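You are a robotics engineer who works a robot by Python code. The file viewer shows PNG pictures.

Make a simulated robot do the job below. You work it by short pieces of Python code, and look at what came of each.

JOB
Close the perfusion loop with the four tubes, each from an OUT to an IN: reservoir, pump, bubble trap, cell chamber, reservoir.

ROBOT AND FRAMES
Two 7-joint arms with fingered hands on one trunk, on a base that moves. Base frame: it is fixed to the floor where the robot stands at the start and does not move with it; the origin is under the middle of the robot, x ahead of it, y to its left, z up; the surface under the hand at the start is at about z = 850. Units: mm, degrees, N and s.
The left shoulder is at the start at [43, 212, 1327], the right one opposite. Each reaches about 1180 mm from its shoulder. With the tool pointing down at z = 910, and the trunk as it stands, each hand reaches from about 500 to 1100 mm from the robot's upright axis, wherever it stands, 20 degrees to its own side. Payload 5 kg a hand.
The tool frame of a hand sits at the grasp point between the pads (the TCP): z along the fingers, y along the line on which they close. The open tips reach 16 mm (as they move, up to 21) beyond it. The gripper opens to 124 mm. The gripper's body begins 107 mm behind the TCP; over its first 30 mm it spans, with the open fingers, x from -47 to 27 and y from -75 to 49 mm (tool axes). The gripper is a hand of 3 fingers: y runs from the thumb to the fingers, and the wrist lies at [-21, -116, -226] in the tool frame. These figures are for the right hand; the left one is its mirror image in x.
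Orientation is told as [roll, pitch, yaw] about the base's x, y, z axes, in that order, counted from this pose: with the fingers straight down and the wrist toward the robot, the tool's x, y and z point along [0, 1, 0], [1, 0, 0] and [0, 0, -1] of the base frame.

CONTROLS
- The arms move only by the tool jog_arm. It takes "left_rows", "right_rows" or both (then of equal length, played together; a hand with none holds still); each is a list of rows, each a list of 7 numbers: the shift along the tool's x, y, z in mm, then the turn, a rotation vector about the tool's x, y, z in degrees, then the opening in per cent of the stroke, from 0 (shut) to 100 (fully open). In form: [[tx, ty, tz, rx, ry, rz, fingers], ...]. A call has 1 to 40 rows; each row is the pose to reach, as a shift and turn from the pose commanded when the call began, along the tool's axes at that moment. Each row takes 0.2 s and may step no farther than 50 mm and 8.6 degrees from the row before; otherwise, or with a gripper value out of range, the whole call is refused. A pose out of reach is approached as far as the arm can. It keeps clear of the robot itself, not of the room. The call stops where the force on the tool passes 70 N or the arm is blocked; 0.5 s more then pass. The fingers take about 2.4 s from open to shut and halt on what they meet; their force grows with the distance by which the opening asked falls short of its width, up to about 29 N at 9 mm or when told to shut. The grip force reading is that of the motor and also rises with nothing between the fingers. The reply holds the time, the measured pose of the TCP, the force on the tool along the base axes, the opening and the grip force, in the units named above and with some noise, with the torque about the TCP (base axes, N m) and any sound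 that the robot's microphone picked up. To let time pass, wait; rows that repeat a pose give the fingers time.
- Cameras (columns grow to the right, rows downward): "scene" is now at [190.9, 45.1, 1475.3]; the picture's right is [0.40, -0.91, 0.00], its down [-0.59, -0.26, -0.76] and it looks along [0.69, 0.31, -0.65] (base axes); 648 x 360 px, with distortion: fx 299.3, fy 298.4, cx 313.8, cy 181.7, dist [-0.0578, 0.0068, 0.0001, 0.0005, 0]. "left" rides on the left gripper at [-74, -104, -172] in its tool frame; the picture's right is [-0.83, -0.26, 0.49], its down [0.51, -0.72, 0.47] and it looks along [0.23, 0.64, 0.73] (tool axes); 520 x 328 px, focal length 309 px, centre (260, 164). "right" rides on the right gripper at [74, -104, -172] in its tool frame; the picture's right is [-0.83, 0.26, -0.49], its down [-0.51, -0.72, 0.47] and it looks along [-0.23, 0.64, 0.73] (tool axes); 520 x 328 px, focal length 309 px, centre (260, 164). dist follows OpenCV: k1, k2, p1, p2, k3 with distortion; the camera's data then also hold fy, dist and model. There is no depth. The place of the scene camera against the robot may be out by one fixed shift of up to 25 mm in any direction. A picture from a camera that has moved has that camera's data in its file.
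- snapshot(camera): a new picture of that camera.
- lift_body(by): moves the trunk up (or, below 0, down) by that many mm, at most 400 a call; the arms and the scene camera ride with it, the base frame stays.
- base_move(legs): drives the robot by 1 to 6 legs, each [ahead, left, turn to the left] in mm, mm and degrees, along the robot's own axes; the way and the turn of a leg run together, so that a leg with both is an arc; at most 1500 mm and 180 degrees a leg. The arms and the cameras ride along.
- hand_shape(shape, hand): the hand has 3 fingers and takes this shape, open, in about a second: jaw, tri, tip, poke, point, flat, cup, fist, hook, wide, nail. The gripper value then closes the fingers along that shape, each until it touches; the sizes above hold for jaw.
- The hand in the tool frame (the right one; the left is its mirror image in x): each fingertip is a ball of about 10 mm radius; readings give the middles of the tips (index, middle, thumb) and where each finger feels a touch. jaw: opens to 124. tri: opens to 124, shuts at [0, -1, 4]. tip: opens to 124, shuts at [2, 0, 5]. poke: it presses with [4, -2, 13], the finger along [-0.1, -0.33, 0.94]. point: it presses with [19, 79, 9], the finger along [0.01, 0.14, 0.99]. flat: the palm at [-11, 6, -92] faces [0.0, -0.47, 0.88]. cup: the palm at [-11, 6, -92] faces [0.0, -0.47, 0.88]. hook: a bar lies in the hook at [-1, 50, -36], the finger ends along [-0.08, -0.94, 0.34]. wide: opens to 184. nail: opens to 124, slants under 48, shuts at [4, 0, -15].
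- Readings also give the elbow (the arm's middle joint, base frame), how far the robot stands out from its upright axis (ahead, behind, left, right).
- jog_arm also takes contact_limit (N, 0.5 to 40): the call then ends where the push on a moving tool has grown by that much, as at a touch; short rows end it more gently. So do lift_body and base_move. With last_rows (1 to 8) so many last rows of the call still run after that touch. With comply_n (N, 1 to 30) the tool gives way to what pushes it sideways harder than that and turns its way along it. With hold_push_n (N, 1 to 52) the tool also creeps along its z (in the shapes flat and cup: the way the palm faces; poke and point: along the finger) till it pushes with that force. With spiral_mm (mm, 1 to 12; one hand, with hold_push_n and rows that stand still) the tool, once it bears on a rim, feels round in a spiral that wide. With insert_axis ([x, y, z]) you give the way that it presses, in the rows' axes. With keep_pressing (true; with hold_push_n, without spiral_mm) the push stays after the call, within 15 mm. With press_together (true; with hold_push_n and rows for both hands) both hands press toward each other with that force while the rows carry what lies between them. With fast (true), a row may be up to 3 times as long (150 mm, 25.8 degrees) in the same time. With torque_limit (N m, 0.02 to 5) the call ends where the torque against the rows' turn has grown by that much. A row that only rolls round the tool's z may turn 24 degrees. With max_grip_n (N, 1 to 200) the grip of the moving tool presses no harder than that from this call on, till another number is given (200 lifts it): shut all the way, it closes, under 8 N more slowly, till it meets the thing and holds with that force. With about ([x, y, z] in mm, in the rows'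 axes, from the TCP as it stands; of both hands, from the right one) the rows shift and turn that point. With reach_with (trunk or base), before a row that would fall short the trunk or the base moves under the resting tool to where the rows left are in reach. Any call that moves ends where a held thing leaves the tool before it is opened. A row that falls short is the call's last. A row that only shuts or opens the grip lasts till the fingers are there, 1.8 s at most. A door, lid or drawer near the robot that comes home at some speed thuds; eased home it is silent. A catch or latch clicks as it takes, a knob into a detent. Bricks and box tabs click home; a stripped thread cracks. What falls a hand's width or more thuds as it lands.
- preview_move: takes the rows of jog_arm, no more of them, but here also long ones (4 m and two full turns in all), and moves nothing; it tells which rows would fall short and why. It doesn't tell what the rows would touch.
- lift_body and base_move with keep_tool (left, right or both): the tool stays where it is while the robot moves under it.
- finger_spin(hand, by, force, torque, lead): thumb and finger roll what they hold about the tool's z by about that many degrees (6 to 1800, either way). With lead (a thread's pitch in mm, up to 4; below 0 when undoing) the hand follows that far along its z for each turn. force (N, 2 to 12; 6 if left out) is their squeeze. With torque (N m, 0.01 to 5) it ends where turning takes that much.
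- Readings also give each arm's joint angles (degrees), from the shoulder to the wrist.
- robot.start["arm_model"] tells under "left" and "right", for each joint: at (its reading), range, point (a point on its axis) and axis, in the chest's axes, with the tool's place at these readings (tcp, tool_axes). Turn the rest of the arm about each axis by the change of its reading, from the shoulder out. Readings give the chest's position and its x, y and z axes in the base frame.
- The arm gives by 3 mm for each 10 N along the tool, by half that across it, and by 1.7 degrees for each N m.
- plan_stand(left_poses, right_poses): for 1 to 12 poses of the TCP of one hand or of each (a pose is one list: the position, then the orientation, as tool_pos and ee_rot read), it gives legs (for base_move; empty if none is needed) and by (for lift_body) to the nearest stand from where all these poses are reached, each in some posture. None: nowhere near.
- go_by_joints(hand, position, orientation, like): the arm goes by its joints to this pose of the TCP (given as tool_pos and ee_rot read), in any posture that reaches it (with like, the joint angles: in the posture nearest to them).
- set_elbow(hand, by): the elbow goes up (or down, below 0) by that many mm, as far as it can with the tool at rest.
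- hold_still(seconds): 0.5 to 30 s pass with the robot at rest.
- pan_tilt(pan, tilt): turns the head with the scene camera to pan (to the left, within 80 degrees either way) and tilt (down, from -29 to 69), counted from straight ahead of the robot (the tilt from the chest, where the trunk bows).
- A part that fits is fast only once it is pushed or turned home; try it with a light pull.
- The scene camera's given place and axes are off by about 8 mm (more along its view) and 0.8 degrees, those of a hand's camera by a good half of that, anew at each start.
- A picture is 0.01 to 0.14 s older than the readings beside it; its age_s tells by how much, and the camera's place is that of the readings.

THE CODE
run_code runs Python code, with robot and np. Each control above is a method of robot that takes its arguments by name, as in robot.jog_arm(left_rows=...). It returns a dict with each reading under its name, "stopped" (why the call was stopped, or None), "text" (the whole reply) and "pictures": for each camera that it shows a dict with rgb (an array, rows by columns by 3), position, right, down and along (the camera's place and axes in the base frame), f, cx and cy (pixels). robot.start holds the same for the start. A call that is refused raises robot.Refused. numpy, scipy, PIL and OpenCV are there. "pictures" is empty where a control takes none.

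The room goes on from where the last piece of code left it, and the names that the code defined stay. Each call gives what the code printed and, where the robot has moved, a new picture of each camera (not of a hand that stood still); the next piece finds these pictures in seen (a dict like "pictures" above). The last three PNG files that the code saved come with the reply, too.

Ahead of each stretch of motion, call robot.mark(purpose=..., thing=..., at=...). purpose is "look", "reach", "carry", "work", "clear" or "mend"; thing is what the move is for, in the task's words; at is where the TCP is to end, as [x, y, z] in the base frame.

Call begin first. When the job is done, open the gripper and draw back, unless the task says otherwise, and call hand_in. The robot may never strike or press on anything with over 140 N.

Request:
begin()

```text
The code runs in /workdir/runs/start0.
clock: 0.0
left_tool_pos: [462.9, 384.3, 1328.0]
left_ee_rot: [-0.1, -0.1, 0.0]
left_wrist_force: [0.0, 0.0, 0.3]
left_torque: [0.0, 0.0, 0.02]
left_finger_gap: 123.5
left_gripper_force: 0.1
left_shape: jaw
left_fingertips: [[-9.1, 70.9, 4.1], [15.9, 71.0, 4.6], [1.2, -71.9, 2.1]]
left_joint angles: [61.2, 84.8, -4.0, 134.1, 88.0, -95.5, 44.5]
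left_elbow: [101.0, 688.1, 1318.2]
right_tool_pos: [729.8, -157.5, 1247.6]
right_ee_rot: [0.0, 0.1, 0.0]
right_wrist_force: [0.5, -0.2, 0.0]
right_torque: [-0.01, -0.02, 0.02]
right_finger_gap: 123.7
right_gripper_force: 0.0
right_shape: jaw
right_fingertips: [[8.7, 71.1, 4.1], [-15.6, 72.1, 5.0], [0.1, -72.1, 1.9]]
right_joint angles: [96.0, 43.1, -56.0, 109.6, -122.7, 97.6, -126.3]
right_elbow: [408.7, -515.0, 1270.5]
trunk travel left (down, up): [-512.0, 52.0]
robot x, y, heading: [-2.3, 1.5, -0.0]
stands out: [825.0, 260.0, 774.0, 610.0]
chest position: [23.9, 0.0, 1332.6]
chest axes: [[0.9529, 0.0, -0.3033], [0.0, 1.0, 0.0], [0.3033, 0.0, 0.9529]]
head pan, tilt: [23.8, 40.6]
at 0 s; pictures: scene, right, left
```

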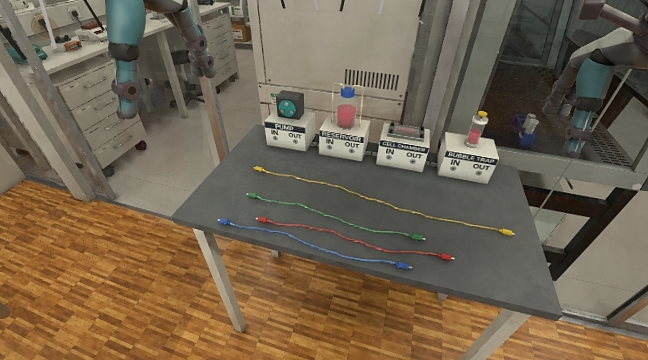

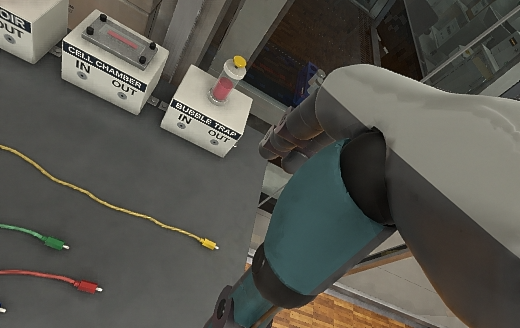

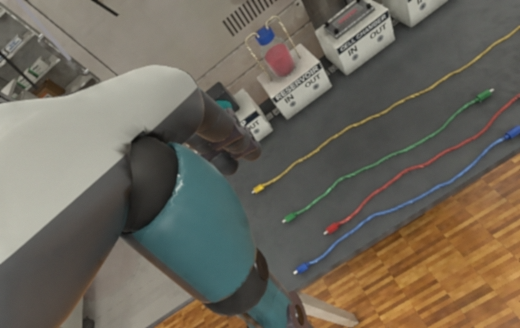

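```python
from PIL import Image
import cv2
print(robot.start.keys())
for k,p in robot.start['pictures'].items():
    print(k,{a:b for a,b in p.items() if a!='rgb'})
print(robot.start['arm_model'])
P0=robot.start['pictures']
def up(img,box,s,name):
    im=Image.fromarray(img).crop(box); im=im.resize((im.width*s,im.height*s),Image.BICUBIC); im.save(name)
up(P0['scene']['rgb'],(200,70,540,290),4,'a.png')
up(P0['right']['rgb'],(0,0,280,328),4,'b.png')
up(P0['left']['rgb'],(220,0,520,290),4,'c.png')
```

```text
dict_keys(['stopped', 'text', 'clock', 'left_tool_pos', 'left_ee_rot', 'left_wrist_force', 'left_torque', 'left_finger_gap', 'left_gripper_force', 'left_shape', 'left_fingertips', 'left_joint angles', 'left_elbow', 'right_tool_pos', 'right_ee_rot', 'right_wrist_force', 'right_torque', 'right_finger_gap', 'right_gripper_force', 'right_shape', 'right_fingertips', 'right_joint angles', 'right_elbow', 'trunk travel left (down, up)', 'robot x, y, heading', 'stands out', 'chest position', 'chest axes', 'head pan, tilt', 'pictures', 'arm_model'])
scene {'position': array([ 190.9,   45.1, 1475.3]), 'right': array([ 0.4042, -0.9147,  0.    ]), 'down': array([-0.5948, -0.2628, -0.7597]), 'along': array([ 0.6949,  0.3071, -0.6502]), 'f': 299.3, 'cx': 313.8, 'cy': 181.7, 'fy': 298.4, 'dist': array([-0.0578,  0.0068,  0.0001,  0.0005,  0.    ]), 'model': 'radial', 'age_s': 0.025}
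right {'position': array([ 624.7,  -85.9, 1419.9]), 'right': array([ 0.2615, -0.8302,  0.4925]), 'down': array([-0.7216, -0.507 , -0.4714]), 'along': array([ 0.6411, -0.2321, -0.7316]), 'f': 309.3, 'cx': 260.0, 'cy': 164.0, 'age_s': 0.041}
left {'position': array([ 358.5,  310.2, 1500.6]), 'right': array([-0.2631, -0.8302, -0.4914]), 'down': array([-0.7212,  0.5076, -0.4716]), 'along': array([ 0.6409,  0.2303, -0.7323]), 'f': 309.3, 'cx': 260.0, 'cy': 164.0, 'age_s': 0.046}
{'left': {'at': [61.17, 84.75, -4.0, 134.14, 88.01, -95.45, 44.49], 'range': [[-66.0, 170.0], [-23.0, 147.0], [-147.0, 147.0], [2.0, 144.0], [-164.0, 164.0], [-115.0, 115.0], [-172.0, 172.0]], 'point': [[20.0, 127.9, 0.0], [20.0, 211.7, 0.0], [31.5, 354.6, -6.3], [77.8, 687.9, 9.1], [140.5, 614.7, 118.5], [240.5, 405.1, 308.8], [285.3, 405.1, 277.0]], 'axis': [[0.0, -1.0, 0.0], [0.4823, 0.0, 0.876], [-0.0801, -0.9958, 0.0441], [0.8366, -0.0912, -0.5401], [-0.3331, 0.6981, -0.6338], [-0.4056, -0.7129, -0.5721], [-0.8157, -0.0001, 0.5785]], 'slides': [False, False, False, False, False, False, False], 'tcp': [419.2, 383.8, 129.1], 'tool_axes': [[0.0004, 1.0, 0.0007], [0.9529, -0.0005, 0.3033], [0.3033, 0.0005, -0.9529]]}, 'right': {'at': [96.02, 43.08, -55.95, 109.56, -122.68, 97.57, -126.31], 'range': [[-66.0, 170.0], [-23.0, 147.0], [-147.0, 147.0], [2.0, 144.0], [-164.0, 164.0], [-115.0, 115.0], [-172.0, 172.0]], 'point': [[20.0, -128.0, 0.0], [20.0, -211.7, 0.0], [124.2, -309.8, 11.0], [385.6, -516.7, 58.8], [449.0, -419.7, 147.2], [518.6, -179.7, 313.8], [563.4, -179.7, 282.0]], 'axis': [[0.0, -1.0, 0.0], [0.1049, 0.0, -0.9945], [0.7264, -0.683, 0.0766], [-0.4672, -0.409, 0.7839], [0.2317, 0.799, 0.5549], [-0.466, 0.5919, -0.6577], [0.8159, 0.0, -0.5781]], 'slides': [False, False, False, False, False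, False, False], 'tcp': [697.4, -158.4, 134.1], 'tool_axes': [[-0.0002, 1.0, -0.0003], [0.9528, 0.0003, 0.3037], [0.3037, -0.0002, -0.9528]]}}
at 0 s; pictures: a.png, b.png, c.png
```

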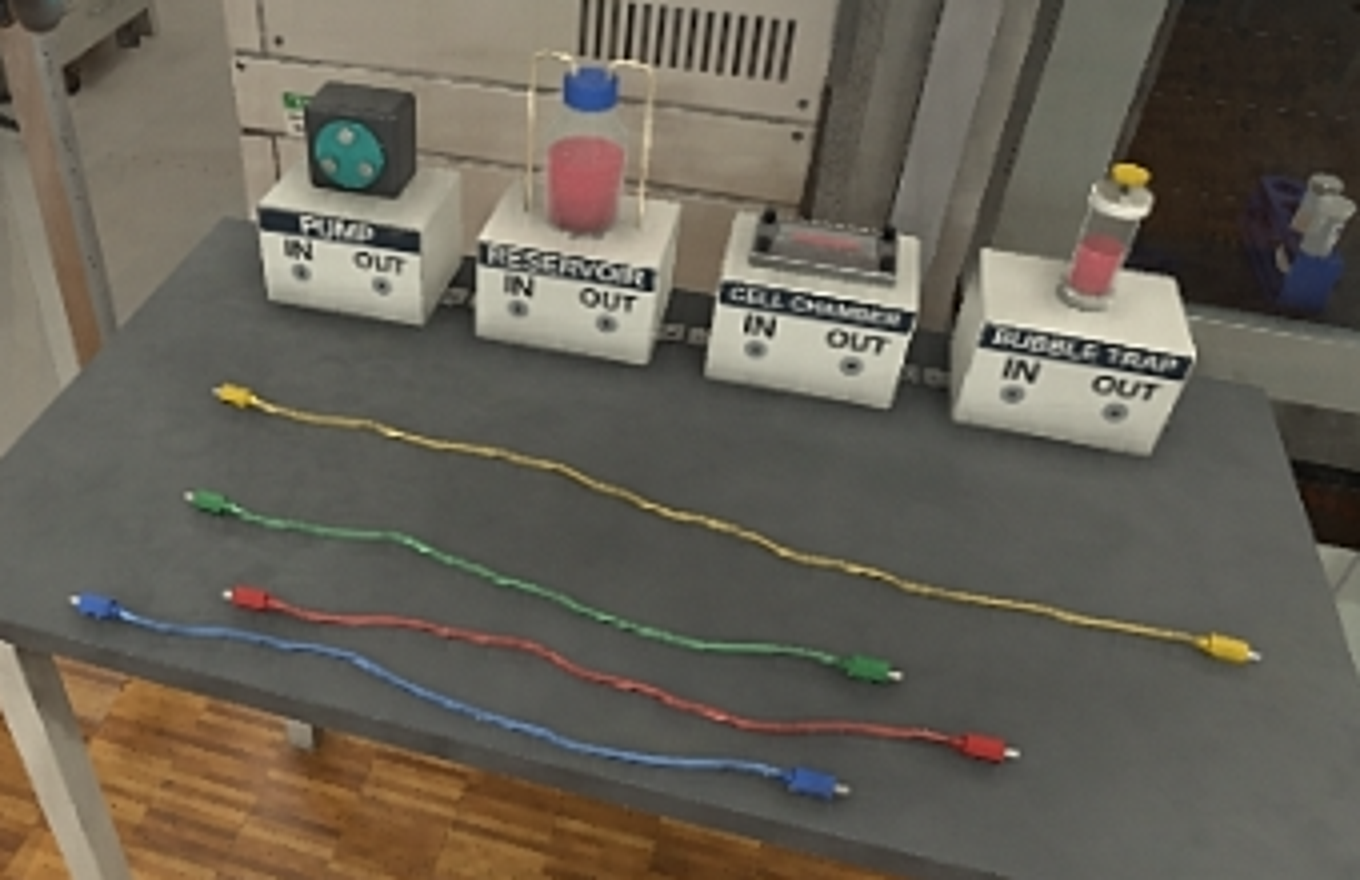

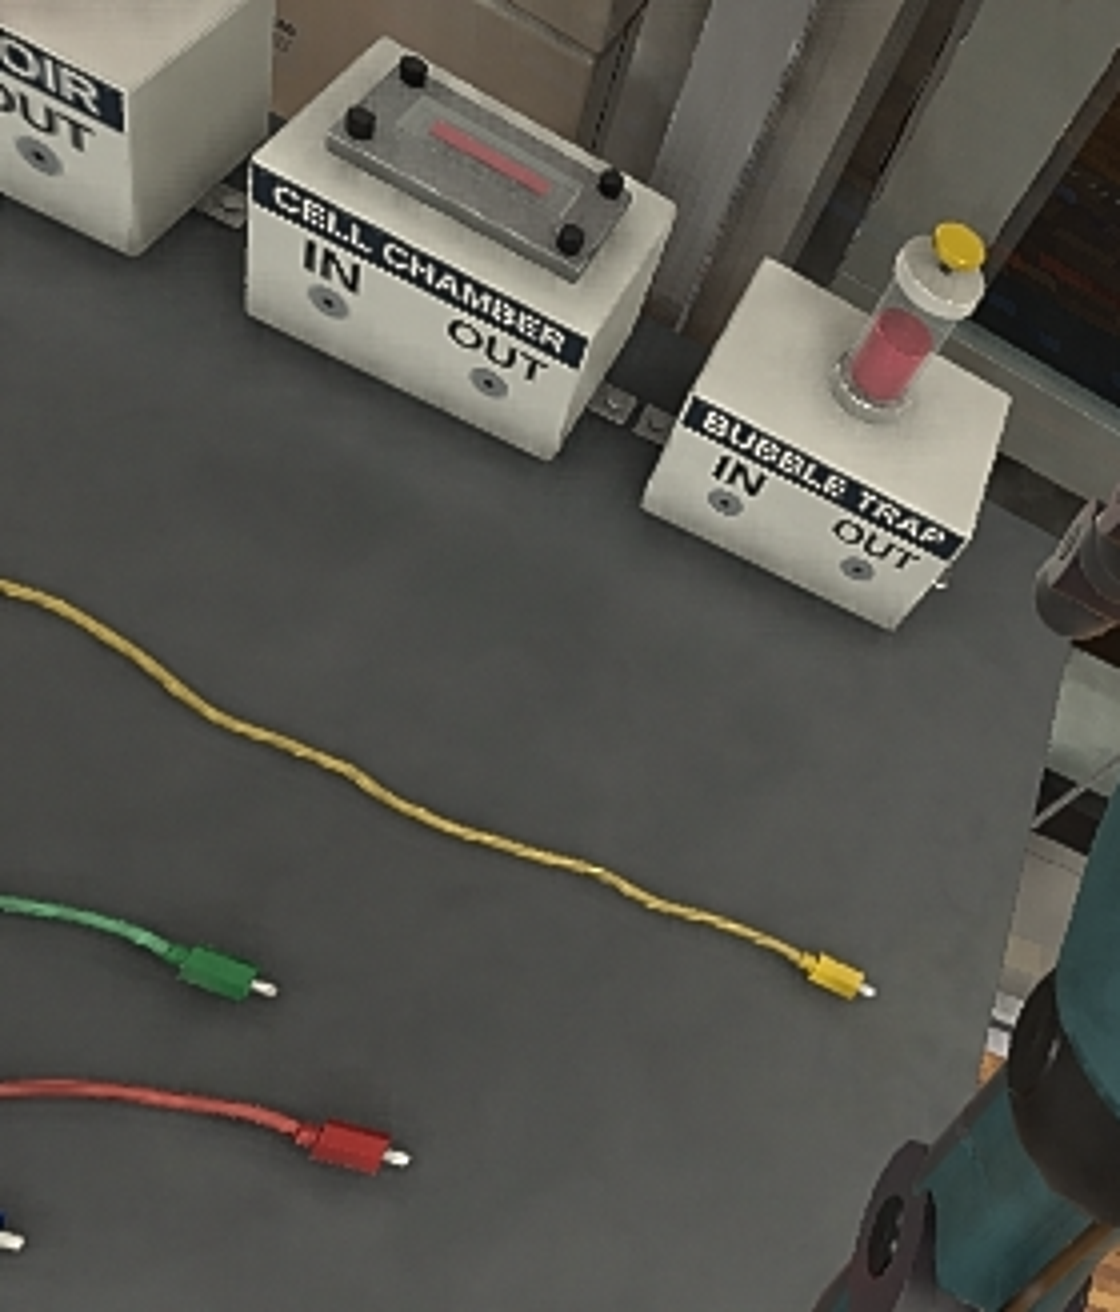

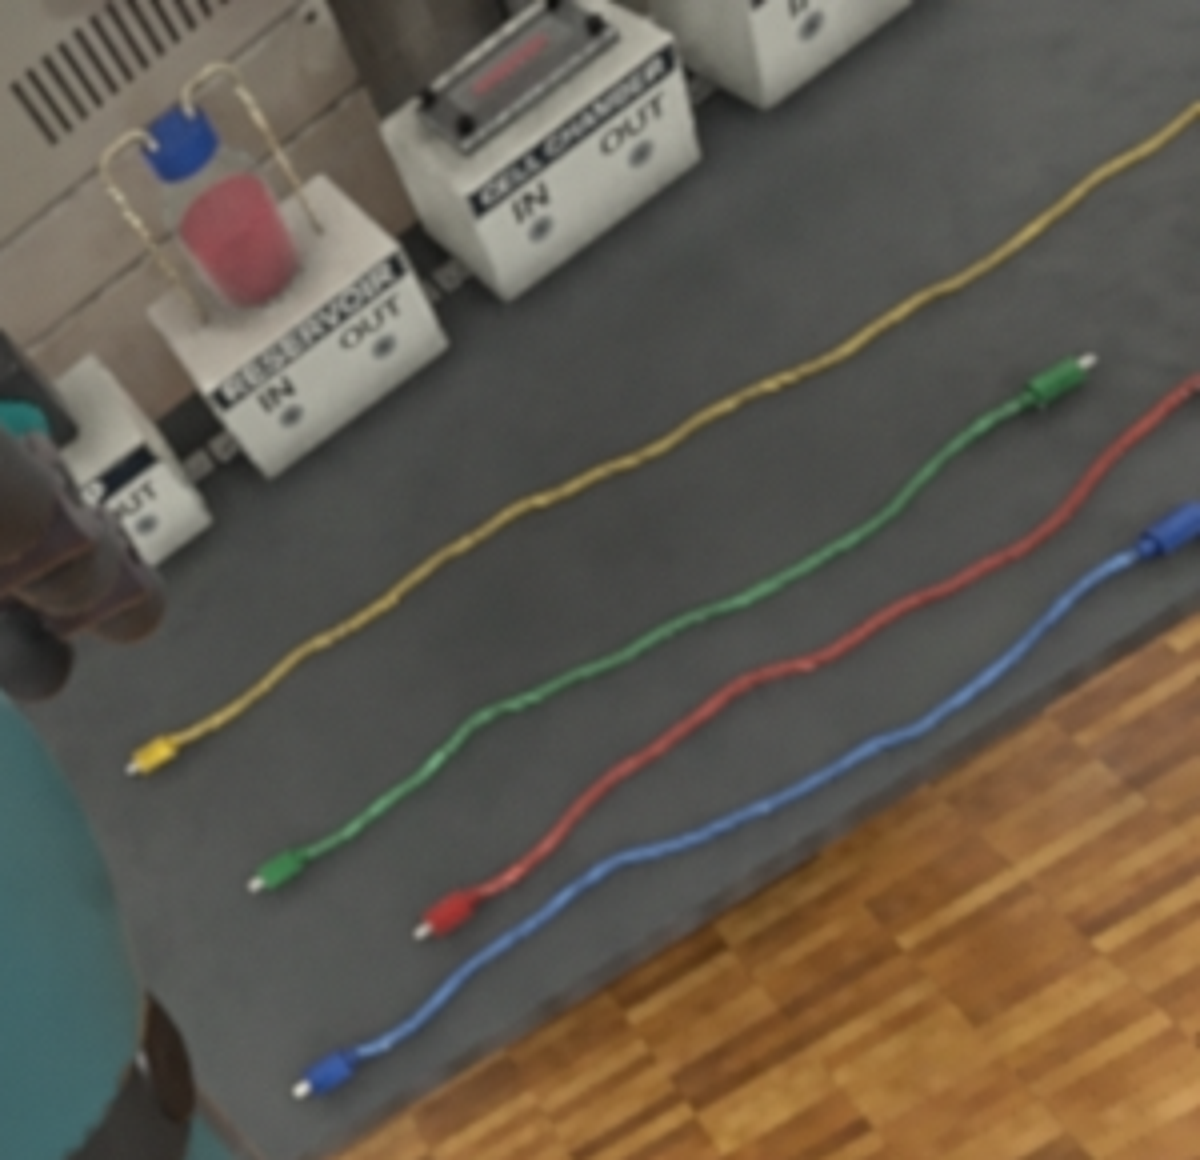

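```python
from scipy.spatial.transform import Rotation as Rot
from PIL import ImageDraw
np.set_printoptions(precision=1,suppress=True,linewidth=160)
def snap(cam,n=1):
    acc=None;ps=[]
    for i in range(n):
        r=robot.snapshot(camera=cam); p=r['pictures'][cam]; ps.append(p)
    q=dict(ps[-1]); q['rgb']=np.mean([p['rgb'].astype(float) for p in ps],0).round().astype(np.uint8)
    for k in ['position','right','down','along']: q[k]=np.mean([p[k] for p in ps],0)
    q['reply']={k:v for k,v in r.items() if k!='pictures'}
    return q
def Kd(p):
    K=np.array([[p['f'],0,p['cx']],[0,p.get('fy',p['f']),p['cy']],[0,0,1.]]); return K,np.array(p.get('dist',np.zeros(5)),float)
def ray(p,uv):
    K,d=Kd(p); x,y=cv2.undistortPoints(np.array([[uv]],float),K,d)[0,0]
    v=x*p['right']+y*p['down']+p['along']; return np.array(p['position'],float),v/np.linalg.norm(v)
def proj(p,X):
    X=np.atleast_2d(X).astype(float); K,d=Kd(p); R=np.array([p['right'],p['down'],p['along']])
    c=(X-p['position'])@R.T
    return cv2.projectPoints(c,np.zeros(3),np.zeros(3),K,d)[0][:,0]
def onz(p,uv,z):
    o,v=ray(p,uv); return o+v*(z-o[2])/v[2]
def tri(obs):
    A=np.zeros((3,3));b=np.zeros(3)
    for p,uv in obs:
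        o,v=ray(p,uv);M=np.eye(3)-np.outer(v,v);A+=M;b+=M@o
    X=np.linalg.solve(A,b); return X,[ (proj(p,X)[0]-uv) for p,uv in obs]
S0=snap('scene',6);R0=snap('right',6);L0=snap('left',6)
print(S0['reply']['text'])
def f4(x,y,ox,oy,s=4): return ((x+.5)/s+ox-.5,(y+.5)/s+oy-.5)
sc=dict(pi=(301,272),po=(382,286),ri=(518,308),ro=(606,323),ci=(756,348),co=(851,366),bi=(1012,393),bo=(1115,412),
 yL=(233,395),yR=(1227,649),gL=(209,502),gR=(870,669),rL=(250,598),rR=(985,747),bL=(97,605),bR=(813,783))
ri=dict(ro=(39,156),ci=(328,302),co=(489,383),bi=(725,502),bo=(857,569),yR=(836,978),gR=(217,973),rR=(350,1148))
le=dict(po=(146,524),ri=(291,414),ro=(384,347),ci=(540,229),co=(641,153),bi=(812,24),yL=(154,755),gL=(281,869),gR=(1056,380),rL=(448,912),bL=(329,1073))
for k in sc:
    obs=[(S0,f4(*sc[k],200,70))]
    if k in ri: obs.append((R0,f4(*ri[k],0,0)))
    if k in le: obs.append((L0,f4(*le[k],220,0)))
    if len(obs)>1: print(k,*tri(obs))
    if len(k)==2 and k[1] in 'LR': print('   z857',[onz(p,uv,857) for p,uv in obs])
```

```text
taken
po [1020.2  483.4  876.2] [array([ 0.8, -0.9]), array([0.2, 1.5])]
ri [1024.1  350.7  885.8] [array([ 0.9, -1.1]), array([0.2, 1.7])]
ro [1025.4  272.2  893. ] [array([ 0.3, -1.6]), array([0.6, 2.4]), array([-0.2,  1.1])]
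ci [1037.   144.7  895.5] [array([ 0.3, -1.5]), array([0.4, 1.9]), array([-0.3,  1.1])]
co [1044.2   66.6  896.1] [array([ 0.5, -1.6]), array([0.3, 1.9]), array([-0.5,  1.4])]
bi [1053.8  -59.2  900.3] [array([ 0.7, -1.5]), array([0.1, 1.6]), array([-0.7,  1.5])]
bo [1077.1 -137.9  884.9] [array([-0.6, -0.4]), array([0.6, 0.8])]
yL [857.5 547.6 842.9] [array([ 0.7, -0.6]), array([-0. ,  1.2])]
   z857 [array([838.9, 537. , 857. ]), array([850.3, 541.4, 857. ])]
yR [ 871.6 -223.5  856.5] [array([-0.7, -0.3]), array([0.7, 0.6])]
   z857 [array([ 870.8, -225.1,  857. ]), array([ 871.8, -221.6,  857. ])]
gL [732.1 491.9 843.8] [array([ 0.6, -0.4]), array([-0. ,  0.9])]
   z857 [array([718.6, 483.3, 857. ]), array([726.7, 487.4, 857. ])]
gR [754.3   0.1 865.2] [array([-0.2, -1.6]), array([1.2, 3.1]), array([-1.3,  1. ])]
   z857 [array([756.8,  -2. , 857. ]), array([759.6,   5.6, 857. ]), array([760. ,  -6.9, 857. ])]
rL [657.  409.9 845.4] [array([ 0.4, -0.3]), array([-0. ,  0.7])]
   z857 [array([647. , 403.6, 857. ]), array([653. , 407.4, 857. ])]
rR [721.5 -74.9 859.8] [array([-1.3, -0.9]), array([1.7, 1.7])]
   z857 [array([722.5, -78.8, 857. ]), array([723.2, -71.3, 857. ])]
bL [608.5 509.  841.1] [array([ 0., -0.]), array([0. , 0.1])]
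   z857 [array([597.9, 497.4, 857. ]), array([602.6, 504.1, 857. ])]
   z857 [array([653.9,  15.1, 857. ])]
at 0 s; pictures: none, as the robot has not moved
```

```python
def zoom(p,c,r,s,name=None,pts=None):
    x0,y0=int(round(c[0]))-r[0],int(round(c[1]))-r[1]
    im=Image.fromarray(p['rgb']).crop((x0,y0,x0+2*r[0],y0+2*r[1])).resize((2*r[0]*s,2*r[1]*s),Image.BICUBIC)
    d=ImageDraw.Draw(im)
    st=10 if max(r)<=80 else 20
    for u in range((x0//st+1)*st,x0+2*r[0],st):
        X=(u-x0+.5)*s; d.line([(X,0),(X,8)],fill=(255,255,0)); d.text((X+2,8),str(u),fill=(255,255,0))
    for v in range((y0//st+1)*st,y0+2*r[1],st):
        Y=(v-y0+.5)*s; d.line([(0,Y),(8,Y)],fill=(255,255,0)); d.text((10,Y-4),str(v),fill=(255,255,0))
    if pts is not None:
        for u,v in pts:
            X=(u-x0+.5)*s;Y=(v-y0+.5)*s; d.line([(X-4,Y),(X+4,Y)],fill=(255,0,255)); d.line([(X,Y-4),(X,Y+4)],fill=(255,0,255))
    print(name,'origin',x0,y0,'scale',s)
    if name: im.save(name)
    return im
R0=snap('right',12)
zoom(R0,(70,266),(45,36),14,'a.png');zoom(R0,(100,80),(50,45),12,'b.png');zoom(R0,(208,243),(20,14),24,'c.png')
```

```text
a.png origin 25 230 scale 14
b.png origin 50 35 scale 12
c.png origin 188 229 scale 24
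at 0 s; pictures: a.png, b.png, c.png
```

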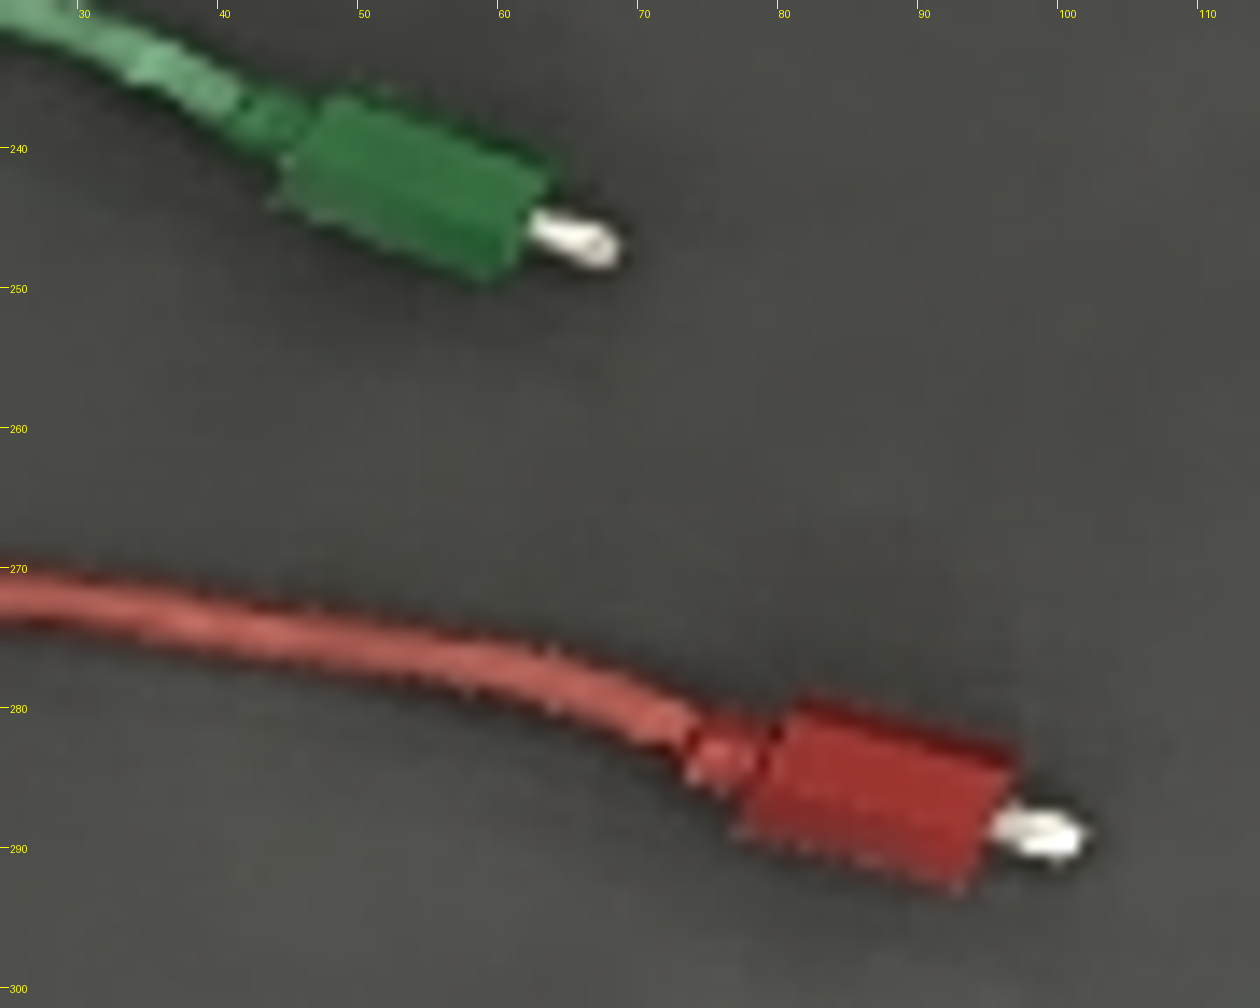

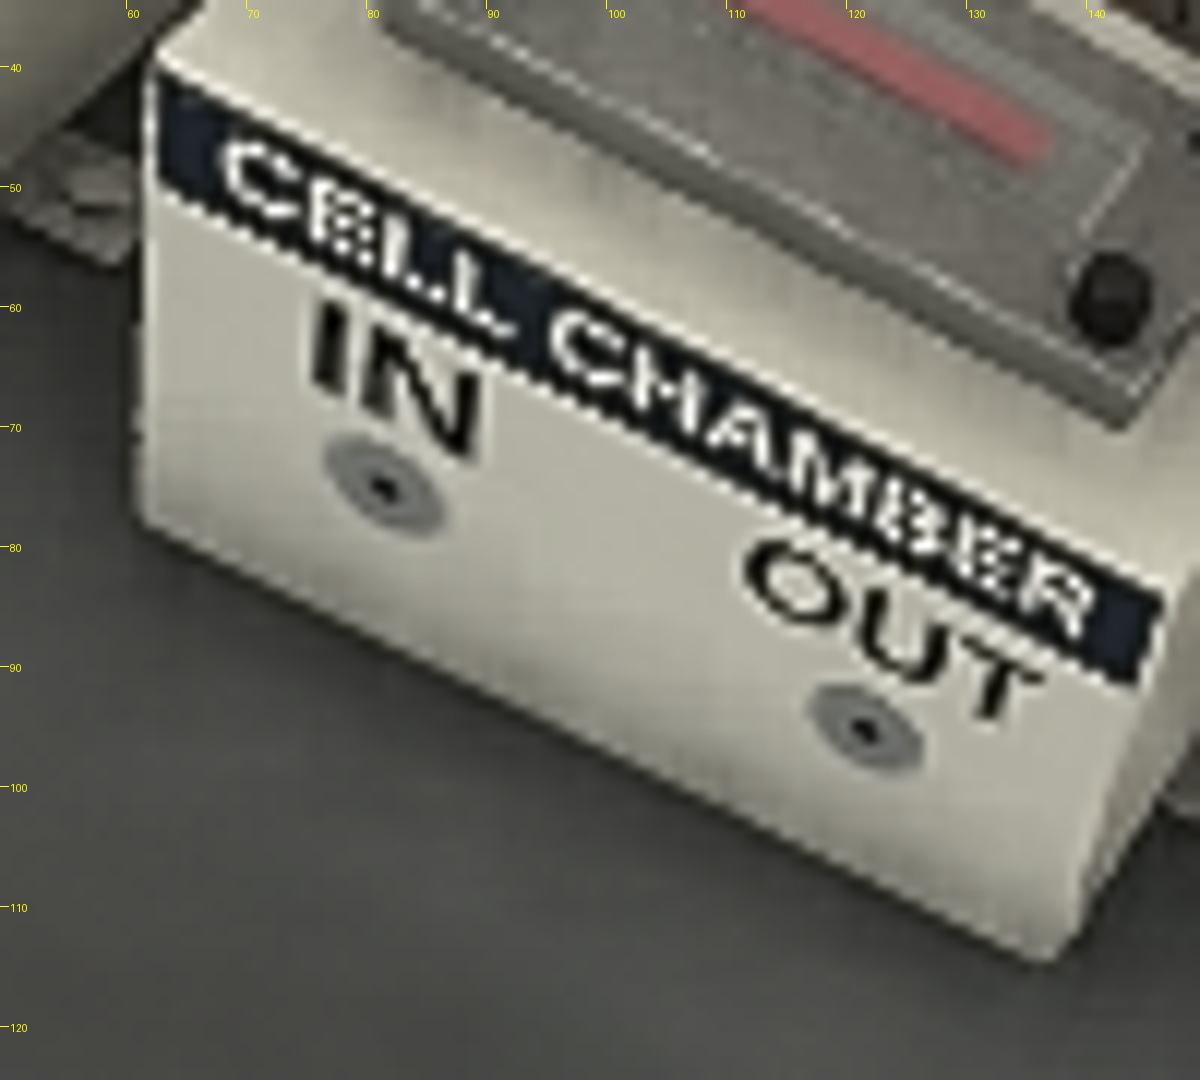

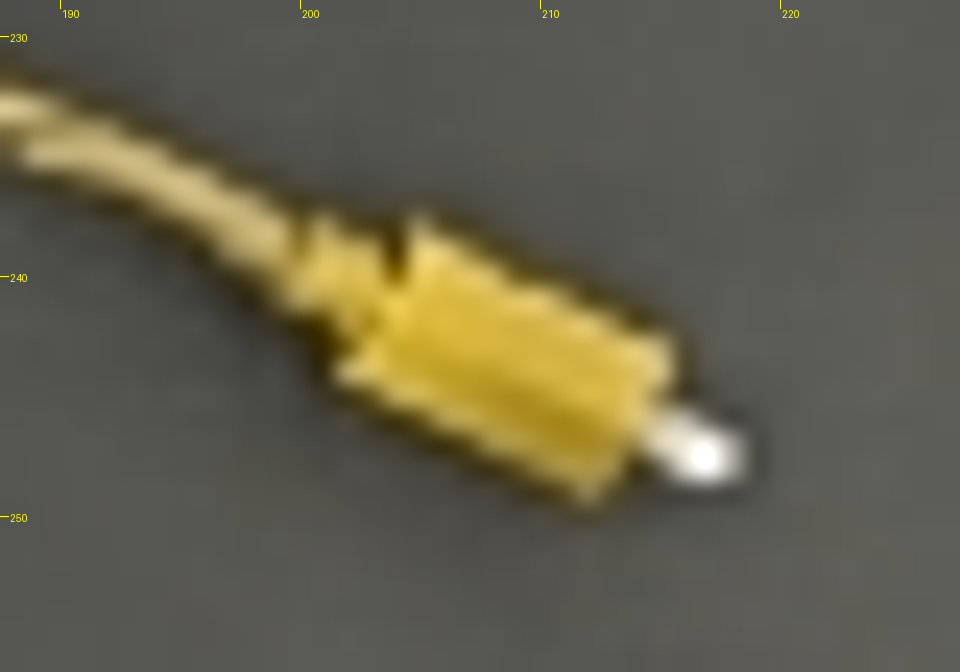

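```python
for nm,uv in dict(a=(81,279.7),b=(97.3,283.5),c=(93.3,293),d=(77.3,289),tip=(102,289.3),tip0=(95.3,288),rel=(73.5,282.5),g1=(48.3,236.2),g2=(64,241.5),g3=(59.8,249.8),g4=(44.2,244),gt=(68.7,247.3)).items():
    print(nm,onz(R0,uv,857))
S0=snap('scene',12);L0=snap('left',12)
zoom(S0,(320,135),(66,42),10,'a.png');zoom(S0,(438,150),(66,42),10,'b.png');zoom(L0,(345,70),(100,70),6,'c.png')
```

```text
a [728.4 -58.2 857. ]
b [732.6 -81.7 857. ]
c [718.6 -84.1 857. ]
d [715.2 -61.1 857. ]
tip [727.9 -92.3 857. ]
tip0 [725.9 -82.7 857. ]
rel [721.  -51.3 857. ]
g1 [764.9  18.1 857. ]
g2 [767.4  -5.  857. ]
g3 [754.2  -7.4 857. ]
g4 [752.6  15.7 857. ]
gt [762.6 -15.8 857. ]
a.png origin 254 93 scale 10
b.png origin 372 108 scale 10
c.png origin 245 0 scale 6
at 0 s; pictures: a.png, b.png, c.png
```

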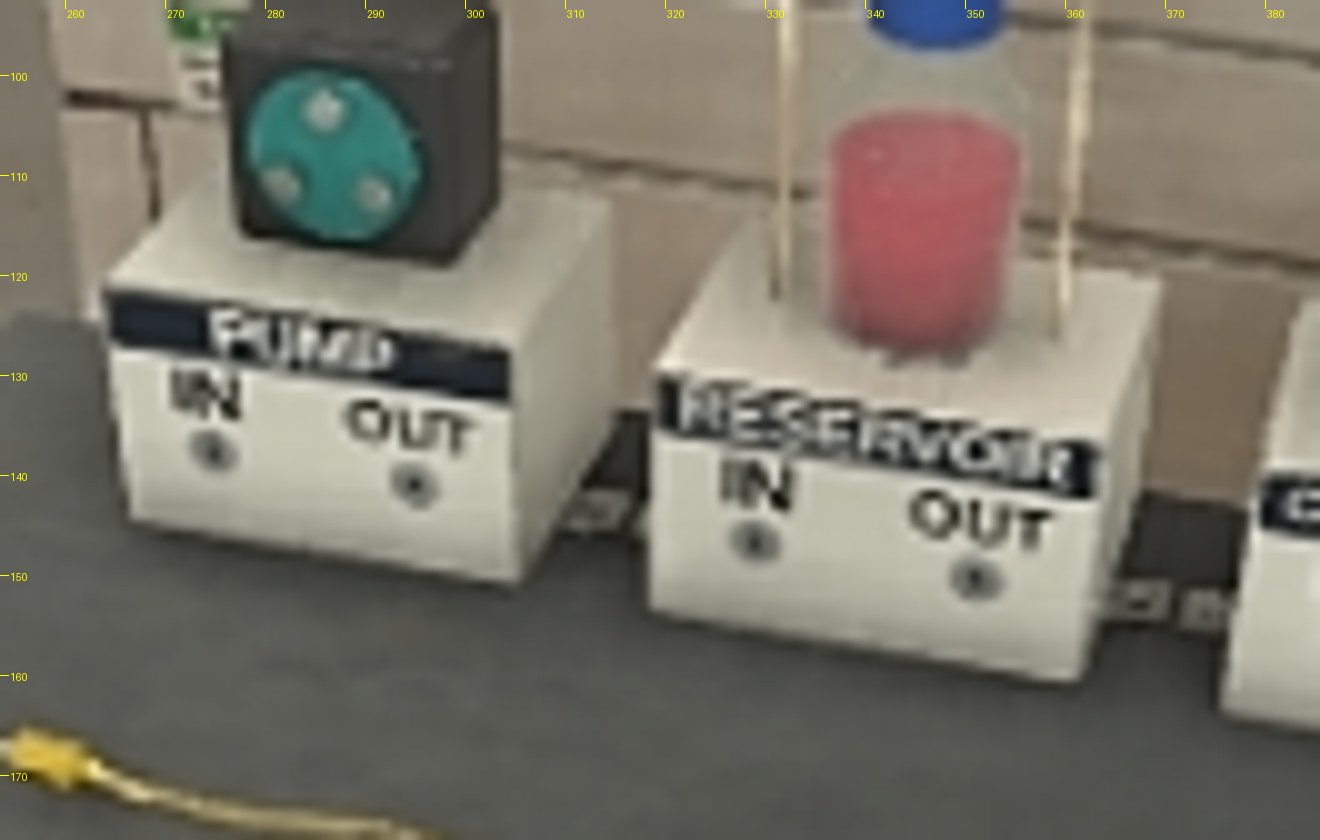

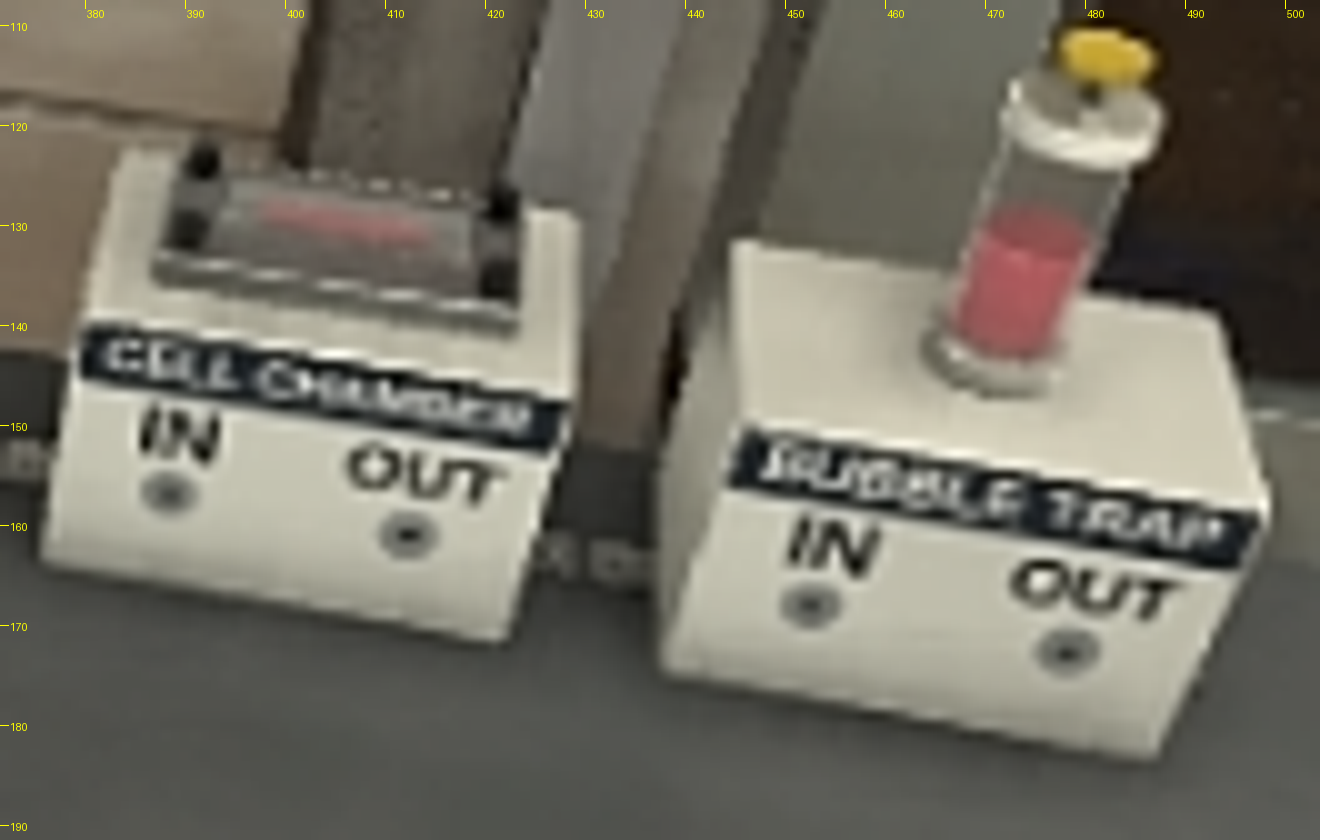

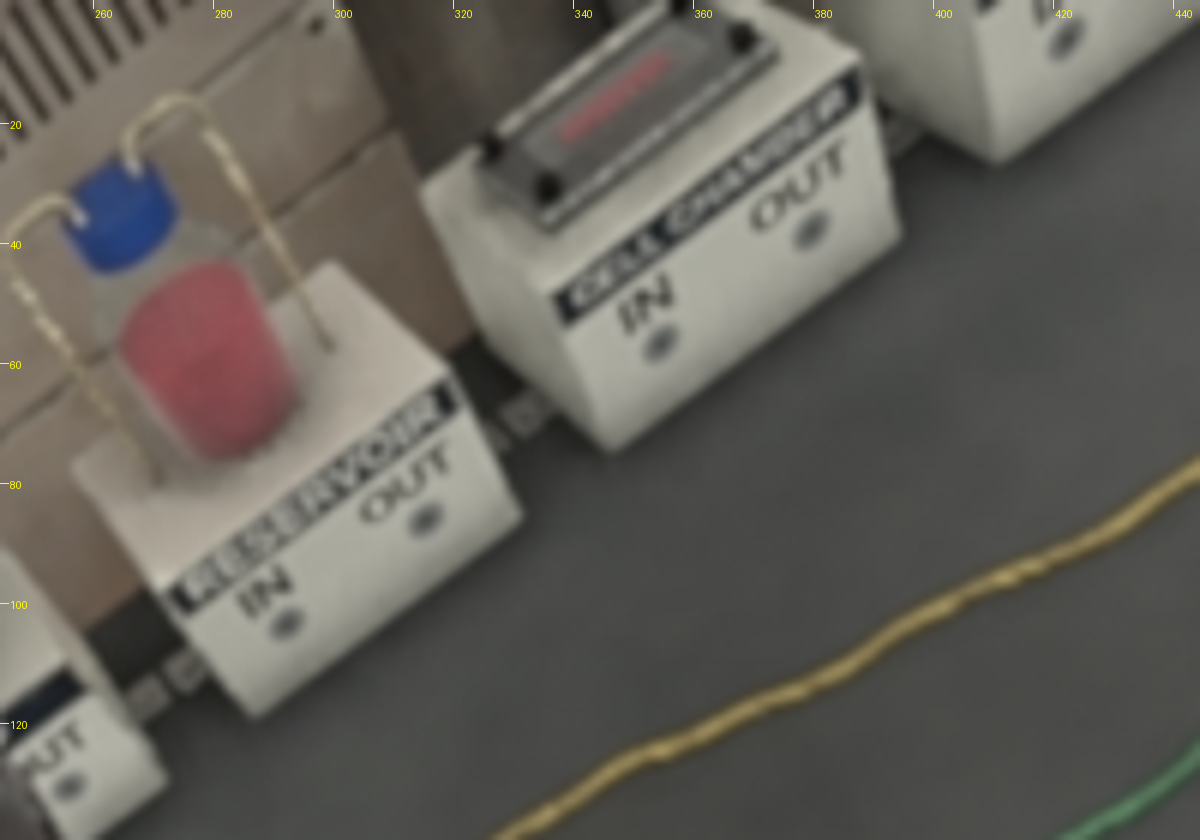

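```python
from scipy.optimize import least_squares
from scipy import ndimage as ndi
def port_c(p,uv,r):
    g=p['rgb'].astype(float).mean(2); u,v=uv
    for it in range(4):
        x0,y0=int(round(u)),int(round(v)); R=int(r+3)
        ys,xs=np.mgrid[max(0,y0-R):min(g.shape[0],y0+R+1),max(0,x0-R):min(g.shape[1],x0+R+1)]
        w=g[ys,xs]; rr=np.hypot(xs-u,ys-v)
        bg=np.percentile(w[rr<r+2],80); core=np.percentile(w[rr<r*0.6],60)
        m=w<(bg+core)/2; lab,n=ndi.label(m); l=lab.flat[np.argmin(rr)]
        mm=ndi.binary_dilation(lab==l)&((lab==l)|(lab==0))&(rr<r+2)
        W=np.clip((bg-w)/(bg-core),0,1)*mm
        u,v=(W*xs).sum()/W.sum(),(W*ys).sum()/W.sum()
    return np.array([u,v])
OBS=[]  # (cam, pic, name, uv, sigma)
def add(cam,p,name,uv,s=0.4): OBS.append((cam,p,name,np.array(uv,float),s))
for k in sc:
    for cam,p,dd,o,r in [('scene',S0,sc,(200,70),3),('right',R0,ri,(0,0),5),('left',L0,le,(220,0),3.5)]:
        if k in dd:
            uv=f4(*dd[k],*o)
            if k[1] in 'io':
                u2=port_c(p,uv,r); print(cam,k,np.round(uv,1),u2); add(cam,p,k,u2,0.3)
            else: add(cam,p,k,uv,0.6)
CAL={c:np.zeros(6) for c in ['scene','left','right']}
def corr(p,c):
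    R=np.array([p['right'],p['down'],p['along']]).T
    U,_,Vt=np.linalg.svd(R);R=U@Vt
    R2=R@Rot.from_rotvec(np.radians(c[:3])).as_matrix()
    q=dict(p);q['position']=p['position']+R@c[3:6];q['right'],q['down'],q['along']=R2.T;return q
PORTS=['pi','po','ri','ro','ci','co','bi','bo']
PT={}
def ba(zt=850,zs=3,verbose=True,extra=None):
    names=sorted({o[2] for o in OBS}); cams=['scene','left','right']
    for n in names:
        if n not in PT:
            ob=[(corr(o[1],CAL[o[0]]),o[3]) for o in OBS if o[2]==n]
            PT[n]=onz(*ob[0],893 if n in PORTS else 857) if (len(ob)<2 or n in PORTS or n[1:2] in ('L','R')) else tri(ob)[0]
    x0=np.concatenate([CAL[c] for c in cams]+[PT[n] for n in names]+[[zt,893,78]])
    def un(x): return {c:x[6*i:6*i+6] for i,c in enumerate(cams)},{n:x[18+3*i:21+3*i] for i,n in enumerate(names)},x[-3:]
    def res(x):
        C,X,g=un(x);r=[];cache={}
        for cam,p,n,uv,s in OBS:
            if id(p) not in cache: cache[id(p)]=corr(p,C[cam])
            r+=list((proj(cache[id(p)],X[n])[0]-uv)/s)
        r+=list(C['scene']/[.6,.6,.6,12,12,14])+list(C['left']/[.35,.35,.35,3,3,4])+list(C['right']/[.35,.35,.35,3,3,4])
        r.append((g[0]-zt)/zs)
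        for n in names:
            if n in PORTS: r.append((X[n][2]-g[1])/0.3)
            elif n[1:2] in ('L','R'): r.append((X[n][2]-g[0]-6.5)/0.7)
        for b in 'prcb': r.append((np.linalg.norm(X[b+'i']-X[b+'o'])-g[2])/0.3)
        if extra: r+=extra(C,X,g)
        return np.array(r)
    s=least_squares(res,x0,loss='soft_l1',f_scale=2,x_scale='jac'); C,X,g=un(s.x); CAL.update(C);PT.update(X)
    if verbose:
        with np.printoptions(precision=2):
            print('cost',s.cost,'g',g);[print(c,C[c]) for c in cams]
        for n in names:
            if n in PORTS or n[1:2] in ('L','R'): print(n,X[n])
        for cam,p,n,uv,sg in OBS:
            e=proj(corr(p,C[cam]),X[n])[0]-uv
            if np.abs(e).max()>2.5*sg: print('  big',cam,n,e)
    return s
s=ba()
for nm,uv in dict(FL=(172,217),FR=(562,319),BL=(255,124),BR=(517,167)).items(): print(nm,onz(corr(S0,CAL['scene']),uv,850))
R0m=np.array([[0,1,0],[1,0,0],[0,0,-1.]]).T
def e2R(e): return Rot.from_euler('xyz',e,degrees=True).as_matrix()@R0m
def R2e(R): return Rot.from_matrix(R@R0m.T).as_euler('xyz',degrees=True)
def Rplug(hand,az,t):
    d=np.array([np.cos(np.radians(az)),np.sin(np.radians(az)),0]);Z=np.array([0,0,1.]);c,s_=np.cos(np.radians(t)),np.sin(np.radians(t))
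    x=(-c*d-s_*Z)*(1 if hand=='right' else -1); z=s_*d-c*Z
    return np.array([x,np.cross(z,x),z]).T
for t in [0,20,30,40]:
    lp=[list(PT[k]+[0,0,8])+list(R2e(Rplug('left',92,t))) for k in ['yL','gL','rL','bL']]+[list(PT[k]-[20,0,0])+list(R2e(Rplug('left',4,t))) for k in ['pi','po','ri','ci']]
    rp=[list(PT[k]+[0,0,8])+list(R2e(Rplug('right',-83,t))) for k in ['yR','gR','rR','bR']]+[list(PT[k]-[20,0,0])+list(R2e(Rplug('right',4,t))) for k in ['ro','co','bi','bo']]
    r=robot.plan_stand(left_poses=[[float(a) for a in q] for q in lp],right_poses=[[float(a) for a in q] for q in rp]);print(t,r['text'] if r else r)
```

```text
scene pi [274.9 137.6] [274.8 137.8]
scene po [295.1 141.1] [295.  141.1]
left po [256.1 130.6] [256.2 130.8]
scene ri [329.1 146.6] [329.  146.9]
left ri [292.4 103.1] [292.4 103.6]
scene ro [351.1 150.4] [351.1 150.6]
right ro [ 9.4 38.6] [ 9.3 38.6]
left ro [315.6  86.4] [315.5  86.2]
scene ci [388.6 156.6] [388.4 156.9]
right ci [81.6 75.1] [81.6 75.1]
left ci [354.6  56.9] [354.8  56.8]
scene co [412.4 161.1] [412.3 161.2]
right co [121.9  95.4] [121.7  95.4]
left co [379.9  37.9] [379.8  38.1]
scene bi [452.6 167.9] [452.6 168.2]
right bi [180.9 125.1] [180.9 125.2]
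left bi [422.6   5.6] [422.4   6.1]
scene bo [478.4 172.6] [478.3 172.8]
right bo [213.9 141.9] [213.8 141.8]
cost 2.851742429819577 g [850.91 886.75  79.65]
scene [ 0.19  0.11  0.41 -5.69 -3.02 -5.33]
left [-0.27 -0.24 -0.02 -0.88  1.    3.66]
right [-0.01  0.08 -0.15  1.64  1.3  -0.06]
bL [601.9 508.7 857.4]
bR [654.6  19.5 857.4]
bi [1068.1  -59.4  886.8]
bo [1076.4 -138.6  886.7]
ci [1046.2  148.7  886.8]
co [1054.4   69.5  886.7]
gL [724.9 493.  857.4]
gR [758.8   2.  857.4]
pi [1001.8  564.8  886.7]
po [1010.6  485.6  886.7]
rL [651.8 412.9 857.4]
rR [722.5 -75.  857.5]
ri [1024.1  356.7  886.8]
ro [1032.7  277.5  886.7]
yL [847.7 547.2 857.4]
yR [ 871.4 -224.5  857.4]
FL [558.7 662.8 850. ]
FR [ 654.9 -332.4  850. ]
BL [1115.8  728.4  850. ]
BR [1223.2 -280.3  850. ]
0 legs: [[450.0, -150.0, 0.0]]
by: 0.0
20 legs: [[300.0, 0.0, 0.0], [0.0, 0.0, 15.0]]
by: 0.0
30 legs: [[225.0, 75.0, 0.0]]
by: 0.0
40 legs: [[225.0, 75.0, 0.0]]
by: 0.0
at 0 s; pictures: scene
```

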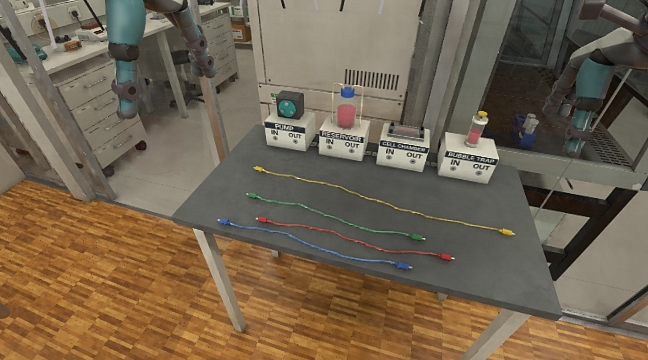

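```python
AM=robot.start['arm_model']
def fk(hand,q):
    m=AM[hand];R=np.eye(3);t=np.zeros(3);pts=[]
    for i in range(7):
        a=np.array(m['axis'][i]);a=a/np.linalg.norm(a);p=np.array(m['point'][i]);pts.append(R@p+t)
        Ri=Rot.from_rotvec(a*np.radians(q[i]-m['at'][i])).as_matrix()
        t=R@(p-Ri@p)+t;R=R@Ri
    return R@np.array(m['tcp'])+t,R@np.array(m['tool_axes']).T,np.array(pts)
def Rz(a): return Rot.from_euler('z',a,degrees=True).as_matrix()
CH=np.array(robot.start['chest position']);CA=np.array(robot.start['chest axes']).T
def ik(hand,pos,R,q0,stand=(0,0,0),dz=0,w=0.02):
    p=Rz(-stand[2])@(np.array(pos)-[stand[0],stand[1],dz]);Rr=Rz(-stand[2])@R
    p=CA.T@(p-CH);Rr=CA.T@Rr;rg=np.array(AM[hand]['range']);mid=rg.mean(1);hw=(rg[:,1]-rg[:,0])/2
    def f(q):
        a,b,_=fk(hand,q);return np.r_[a-p,Rot.from_matrix(b@Rr.T).as_rotvec()*300,w*50*((q-mid)/hw)**4]
    s=least_squares(f,np.clip(q0,rg[:,0]+1,rg[:,1]-1),bounds=(rg[:,0],rg[:,1]));return s.x,np.linalg.norm(s.fun[:6]),np.min(np.minimum(s.x-rg[:,0],rg[:,1]-s.x))
for stand,dz in [((200,125,6),0),((200,125,6),-120),((260,130,6),0)]:
  for t in [20,35]:
    print(stand,dz,t)
    for hand,ks,ps,az in [('left',['yL','rL','bL'],['pi','ci'],92),('right',['yR','bR'],['ro','bo'],-83)]:
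        q=AM[hand]['at']
        for k in ks+ps:
            q,e,m=ik(hand,PT[k]-([20,0,0] if k in ps else [0,0,-8]),Rplug(hand,6 if k in ps else az,t),q,stand,dz);print('  ',hand,k,np.round(q),round(e,1),round(m))
```

```text
(200, 125, 6) 0 20
   left yL [ 69.  60. -73. 110.  26. -70.  49.] 0.0 34
   left rL [ 67.  61. -86. 138.  12. -91.  70.] 0.0 6
   left bL [ 44.  76. -65. 141.   9. -78.  64.] 0.0 3
   left pi [ 67.  46. -46.  69.  95. -67. -91.] 0.0 48
   left ci [ 77.  21. -66.  75.  75. -54. -54.] 0.0 44
   right yR [  84.   70.  -94.  116. -154.   64. -120.] 0.0 10
   right bR [ 104.   38. -129.  139. -155.   98.  -73.] 0.0 5
   right ro [ 121.    7. -147.   75. -162.  -15. -117.] 0.0 0
   right bo [ 117.   41. -147.   68. -164.  -39. -143.] 44.8 0
(200, 125, 6) 0 35
   left yL [ 74.  55. -81. 110.  16. -82.  49.] 0.0 33
   left rL [  79.   52. -102.  135.   10. -106.   71.] 0.0 9
   left bL [ -2.  12.  -1. 140. -20. -82. -11.] 0.0 4
   left pi [ 54.  45. -31.  79.  88. -59. -98.] 0.0 56
   left ci [ 70.  24. -63.  85.  57. -46. -52.] 0.0 47
   right yR [  96.   64. -111.  116. -161.   77. -117.] 0.0 3
   right bR [ 112.   18. -140.  135. -139.  102.  -64.] 0.0 7
   right ro [ 114.   18. -132.   84. -146.    6. -156.] 0.0 15
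   right bo [ 121.   46. -147.   79. -163.  -25. -156.] 0.0 0
(200, 125, 6) -120 20
   left yL [ 87.  64. -81. 116.  37. -75.  48.] 0.0 28
   left rL [ 110.   60. -115.  144.   34.  -90.   80.] 12.0 0
   left bL [ 118.   79. -124.  144.   32.  -77.   66.] 36.1 0
   left pi [ 78.  51. -53.  75. 101. -70. -84.] 0.0 45
   left ci [ 86.  24. -68.  81.  79. -58. -48.] 0.0 47
   right yR [  97.   75.  -94.  122. -142.   70. -128.] 0.0 22
   right bR [ 113.   40. -119.  144. -137.  100.  -79.] 22.5 0
   right ro [ 132.    9. -147.   81. -164.  -18. -111.] 8.9 0
   right bo [ 125.   44. -147.   71. -164.  -43. -139.] 80.5 0
(200, 125, 6) -120 35
   left yL [ 93.  59. -91. 117.  28. -86.  49.] 0.0 27
   left rL [ 113.   48. -122.  144.   33. -105.   84.] 1.0 0
   left bL [ 116.   65. -128.  144.   27.  -96.   73.] 39.1 0
   left pi [ 81.  60. -66.  85. -72.  48.  88.] 0.0 59
   left ci [  74.   23.  -55.   91. -122.   58.  131.] 0.0 41
   right yR [ 105.   68. -107.  123. -151.   82. -126.] 0.0 13
   right bR [ 128.   19. -135.  144. -126.   99.  -65.] 0.0 0
   right ro [ 130.   15. -140.   90. -140.    2. -150.] 0.0 7
   right bo [ 130.   50. -147.   85. -164.  -25. -153.] 37.6 0
(260, 130, 6) 0 20
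   left yL [ 65.  65. -72. 119.  23. -72.  53.] 0.0 25
   left rL [ 63.  63. -89. 144.   7. -94.  73.] 0.8 0
   left bL [  86.   79. -118.  144.    4.  -77.   78.] 18.9 0
   left pi [ 76.  58. -69.  81. -71.  54.  90.] 0.0 61
   left ci [  69.   24.  -60.   87. -114.   59.  132.] 0.0 40
   right yR [  75.   75.  -87.  123. -158.   66. -119.] 0.0 6
   right bR [ 104.   32. -135.  144. -155.  103.  -63.] 6.0 0
   right ro [ 124.   10. -147.   87. -147.   -7. -133.] 0.0 0
   right bo [ 120.   48. -147.   81. -164.  -31. -148.] 55.7 0
(260, 130, 6) 0 35
   left yL [ 71.  60. -81. 118.  13. -85.  52.] 0.0 26
   left rL [ -2.   6. -15. 141. -35. -85.  -8.] 0.0 3
   left bL [  79.   68. -115.  144.   -1. -100.   74.] 13.0 0
   left pi [ 67.  62. -63.  89. -73.  39.  83.] 0.0 55
   left ci [  58.   23.  -50.   95. -132.   55.  127.] 0.0 32
   right yR [ 101.   67. -120.  124. -164.   80. -112.] 0.0 0
   right bR [ 113.   10. -145.  140. -135.  103.  -51.] 0.0 2
   right ro [ 111.   24. -126.   95. -150.   15. -158.] 0.0 14
   right bo [ 123.   53. -147.   90. -164.  -19. -160.] 6.1 0
at 0 s; pictures: none, as the robot has not moved
```

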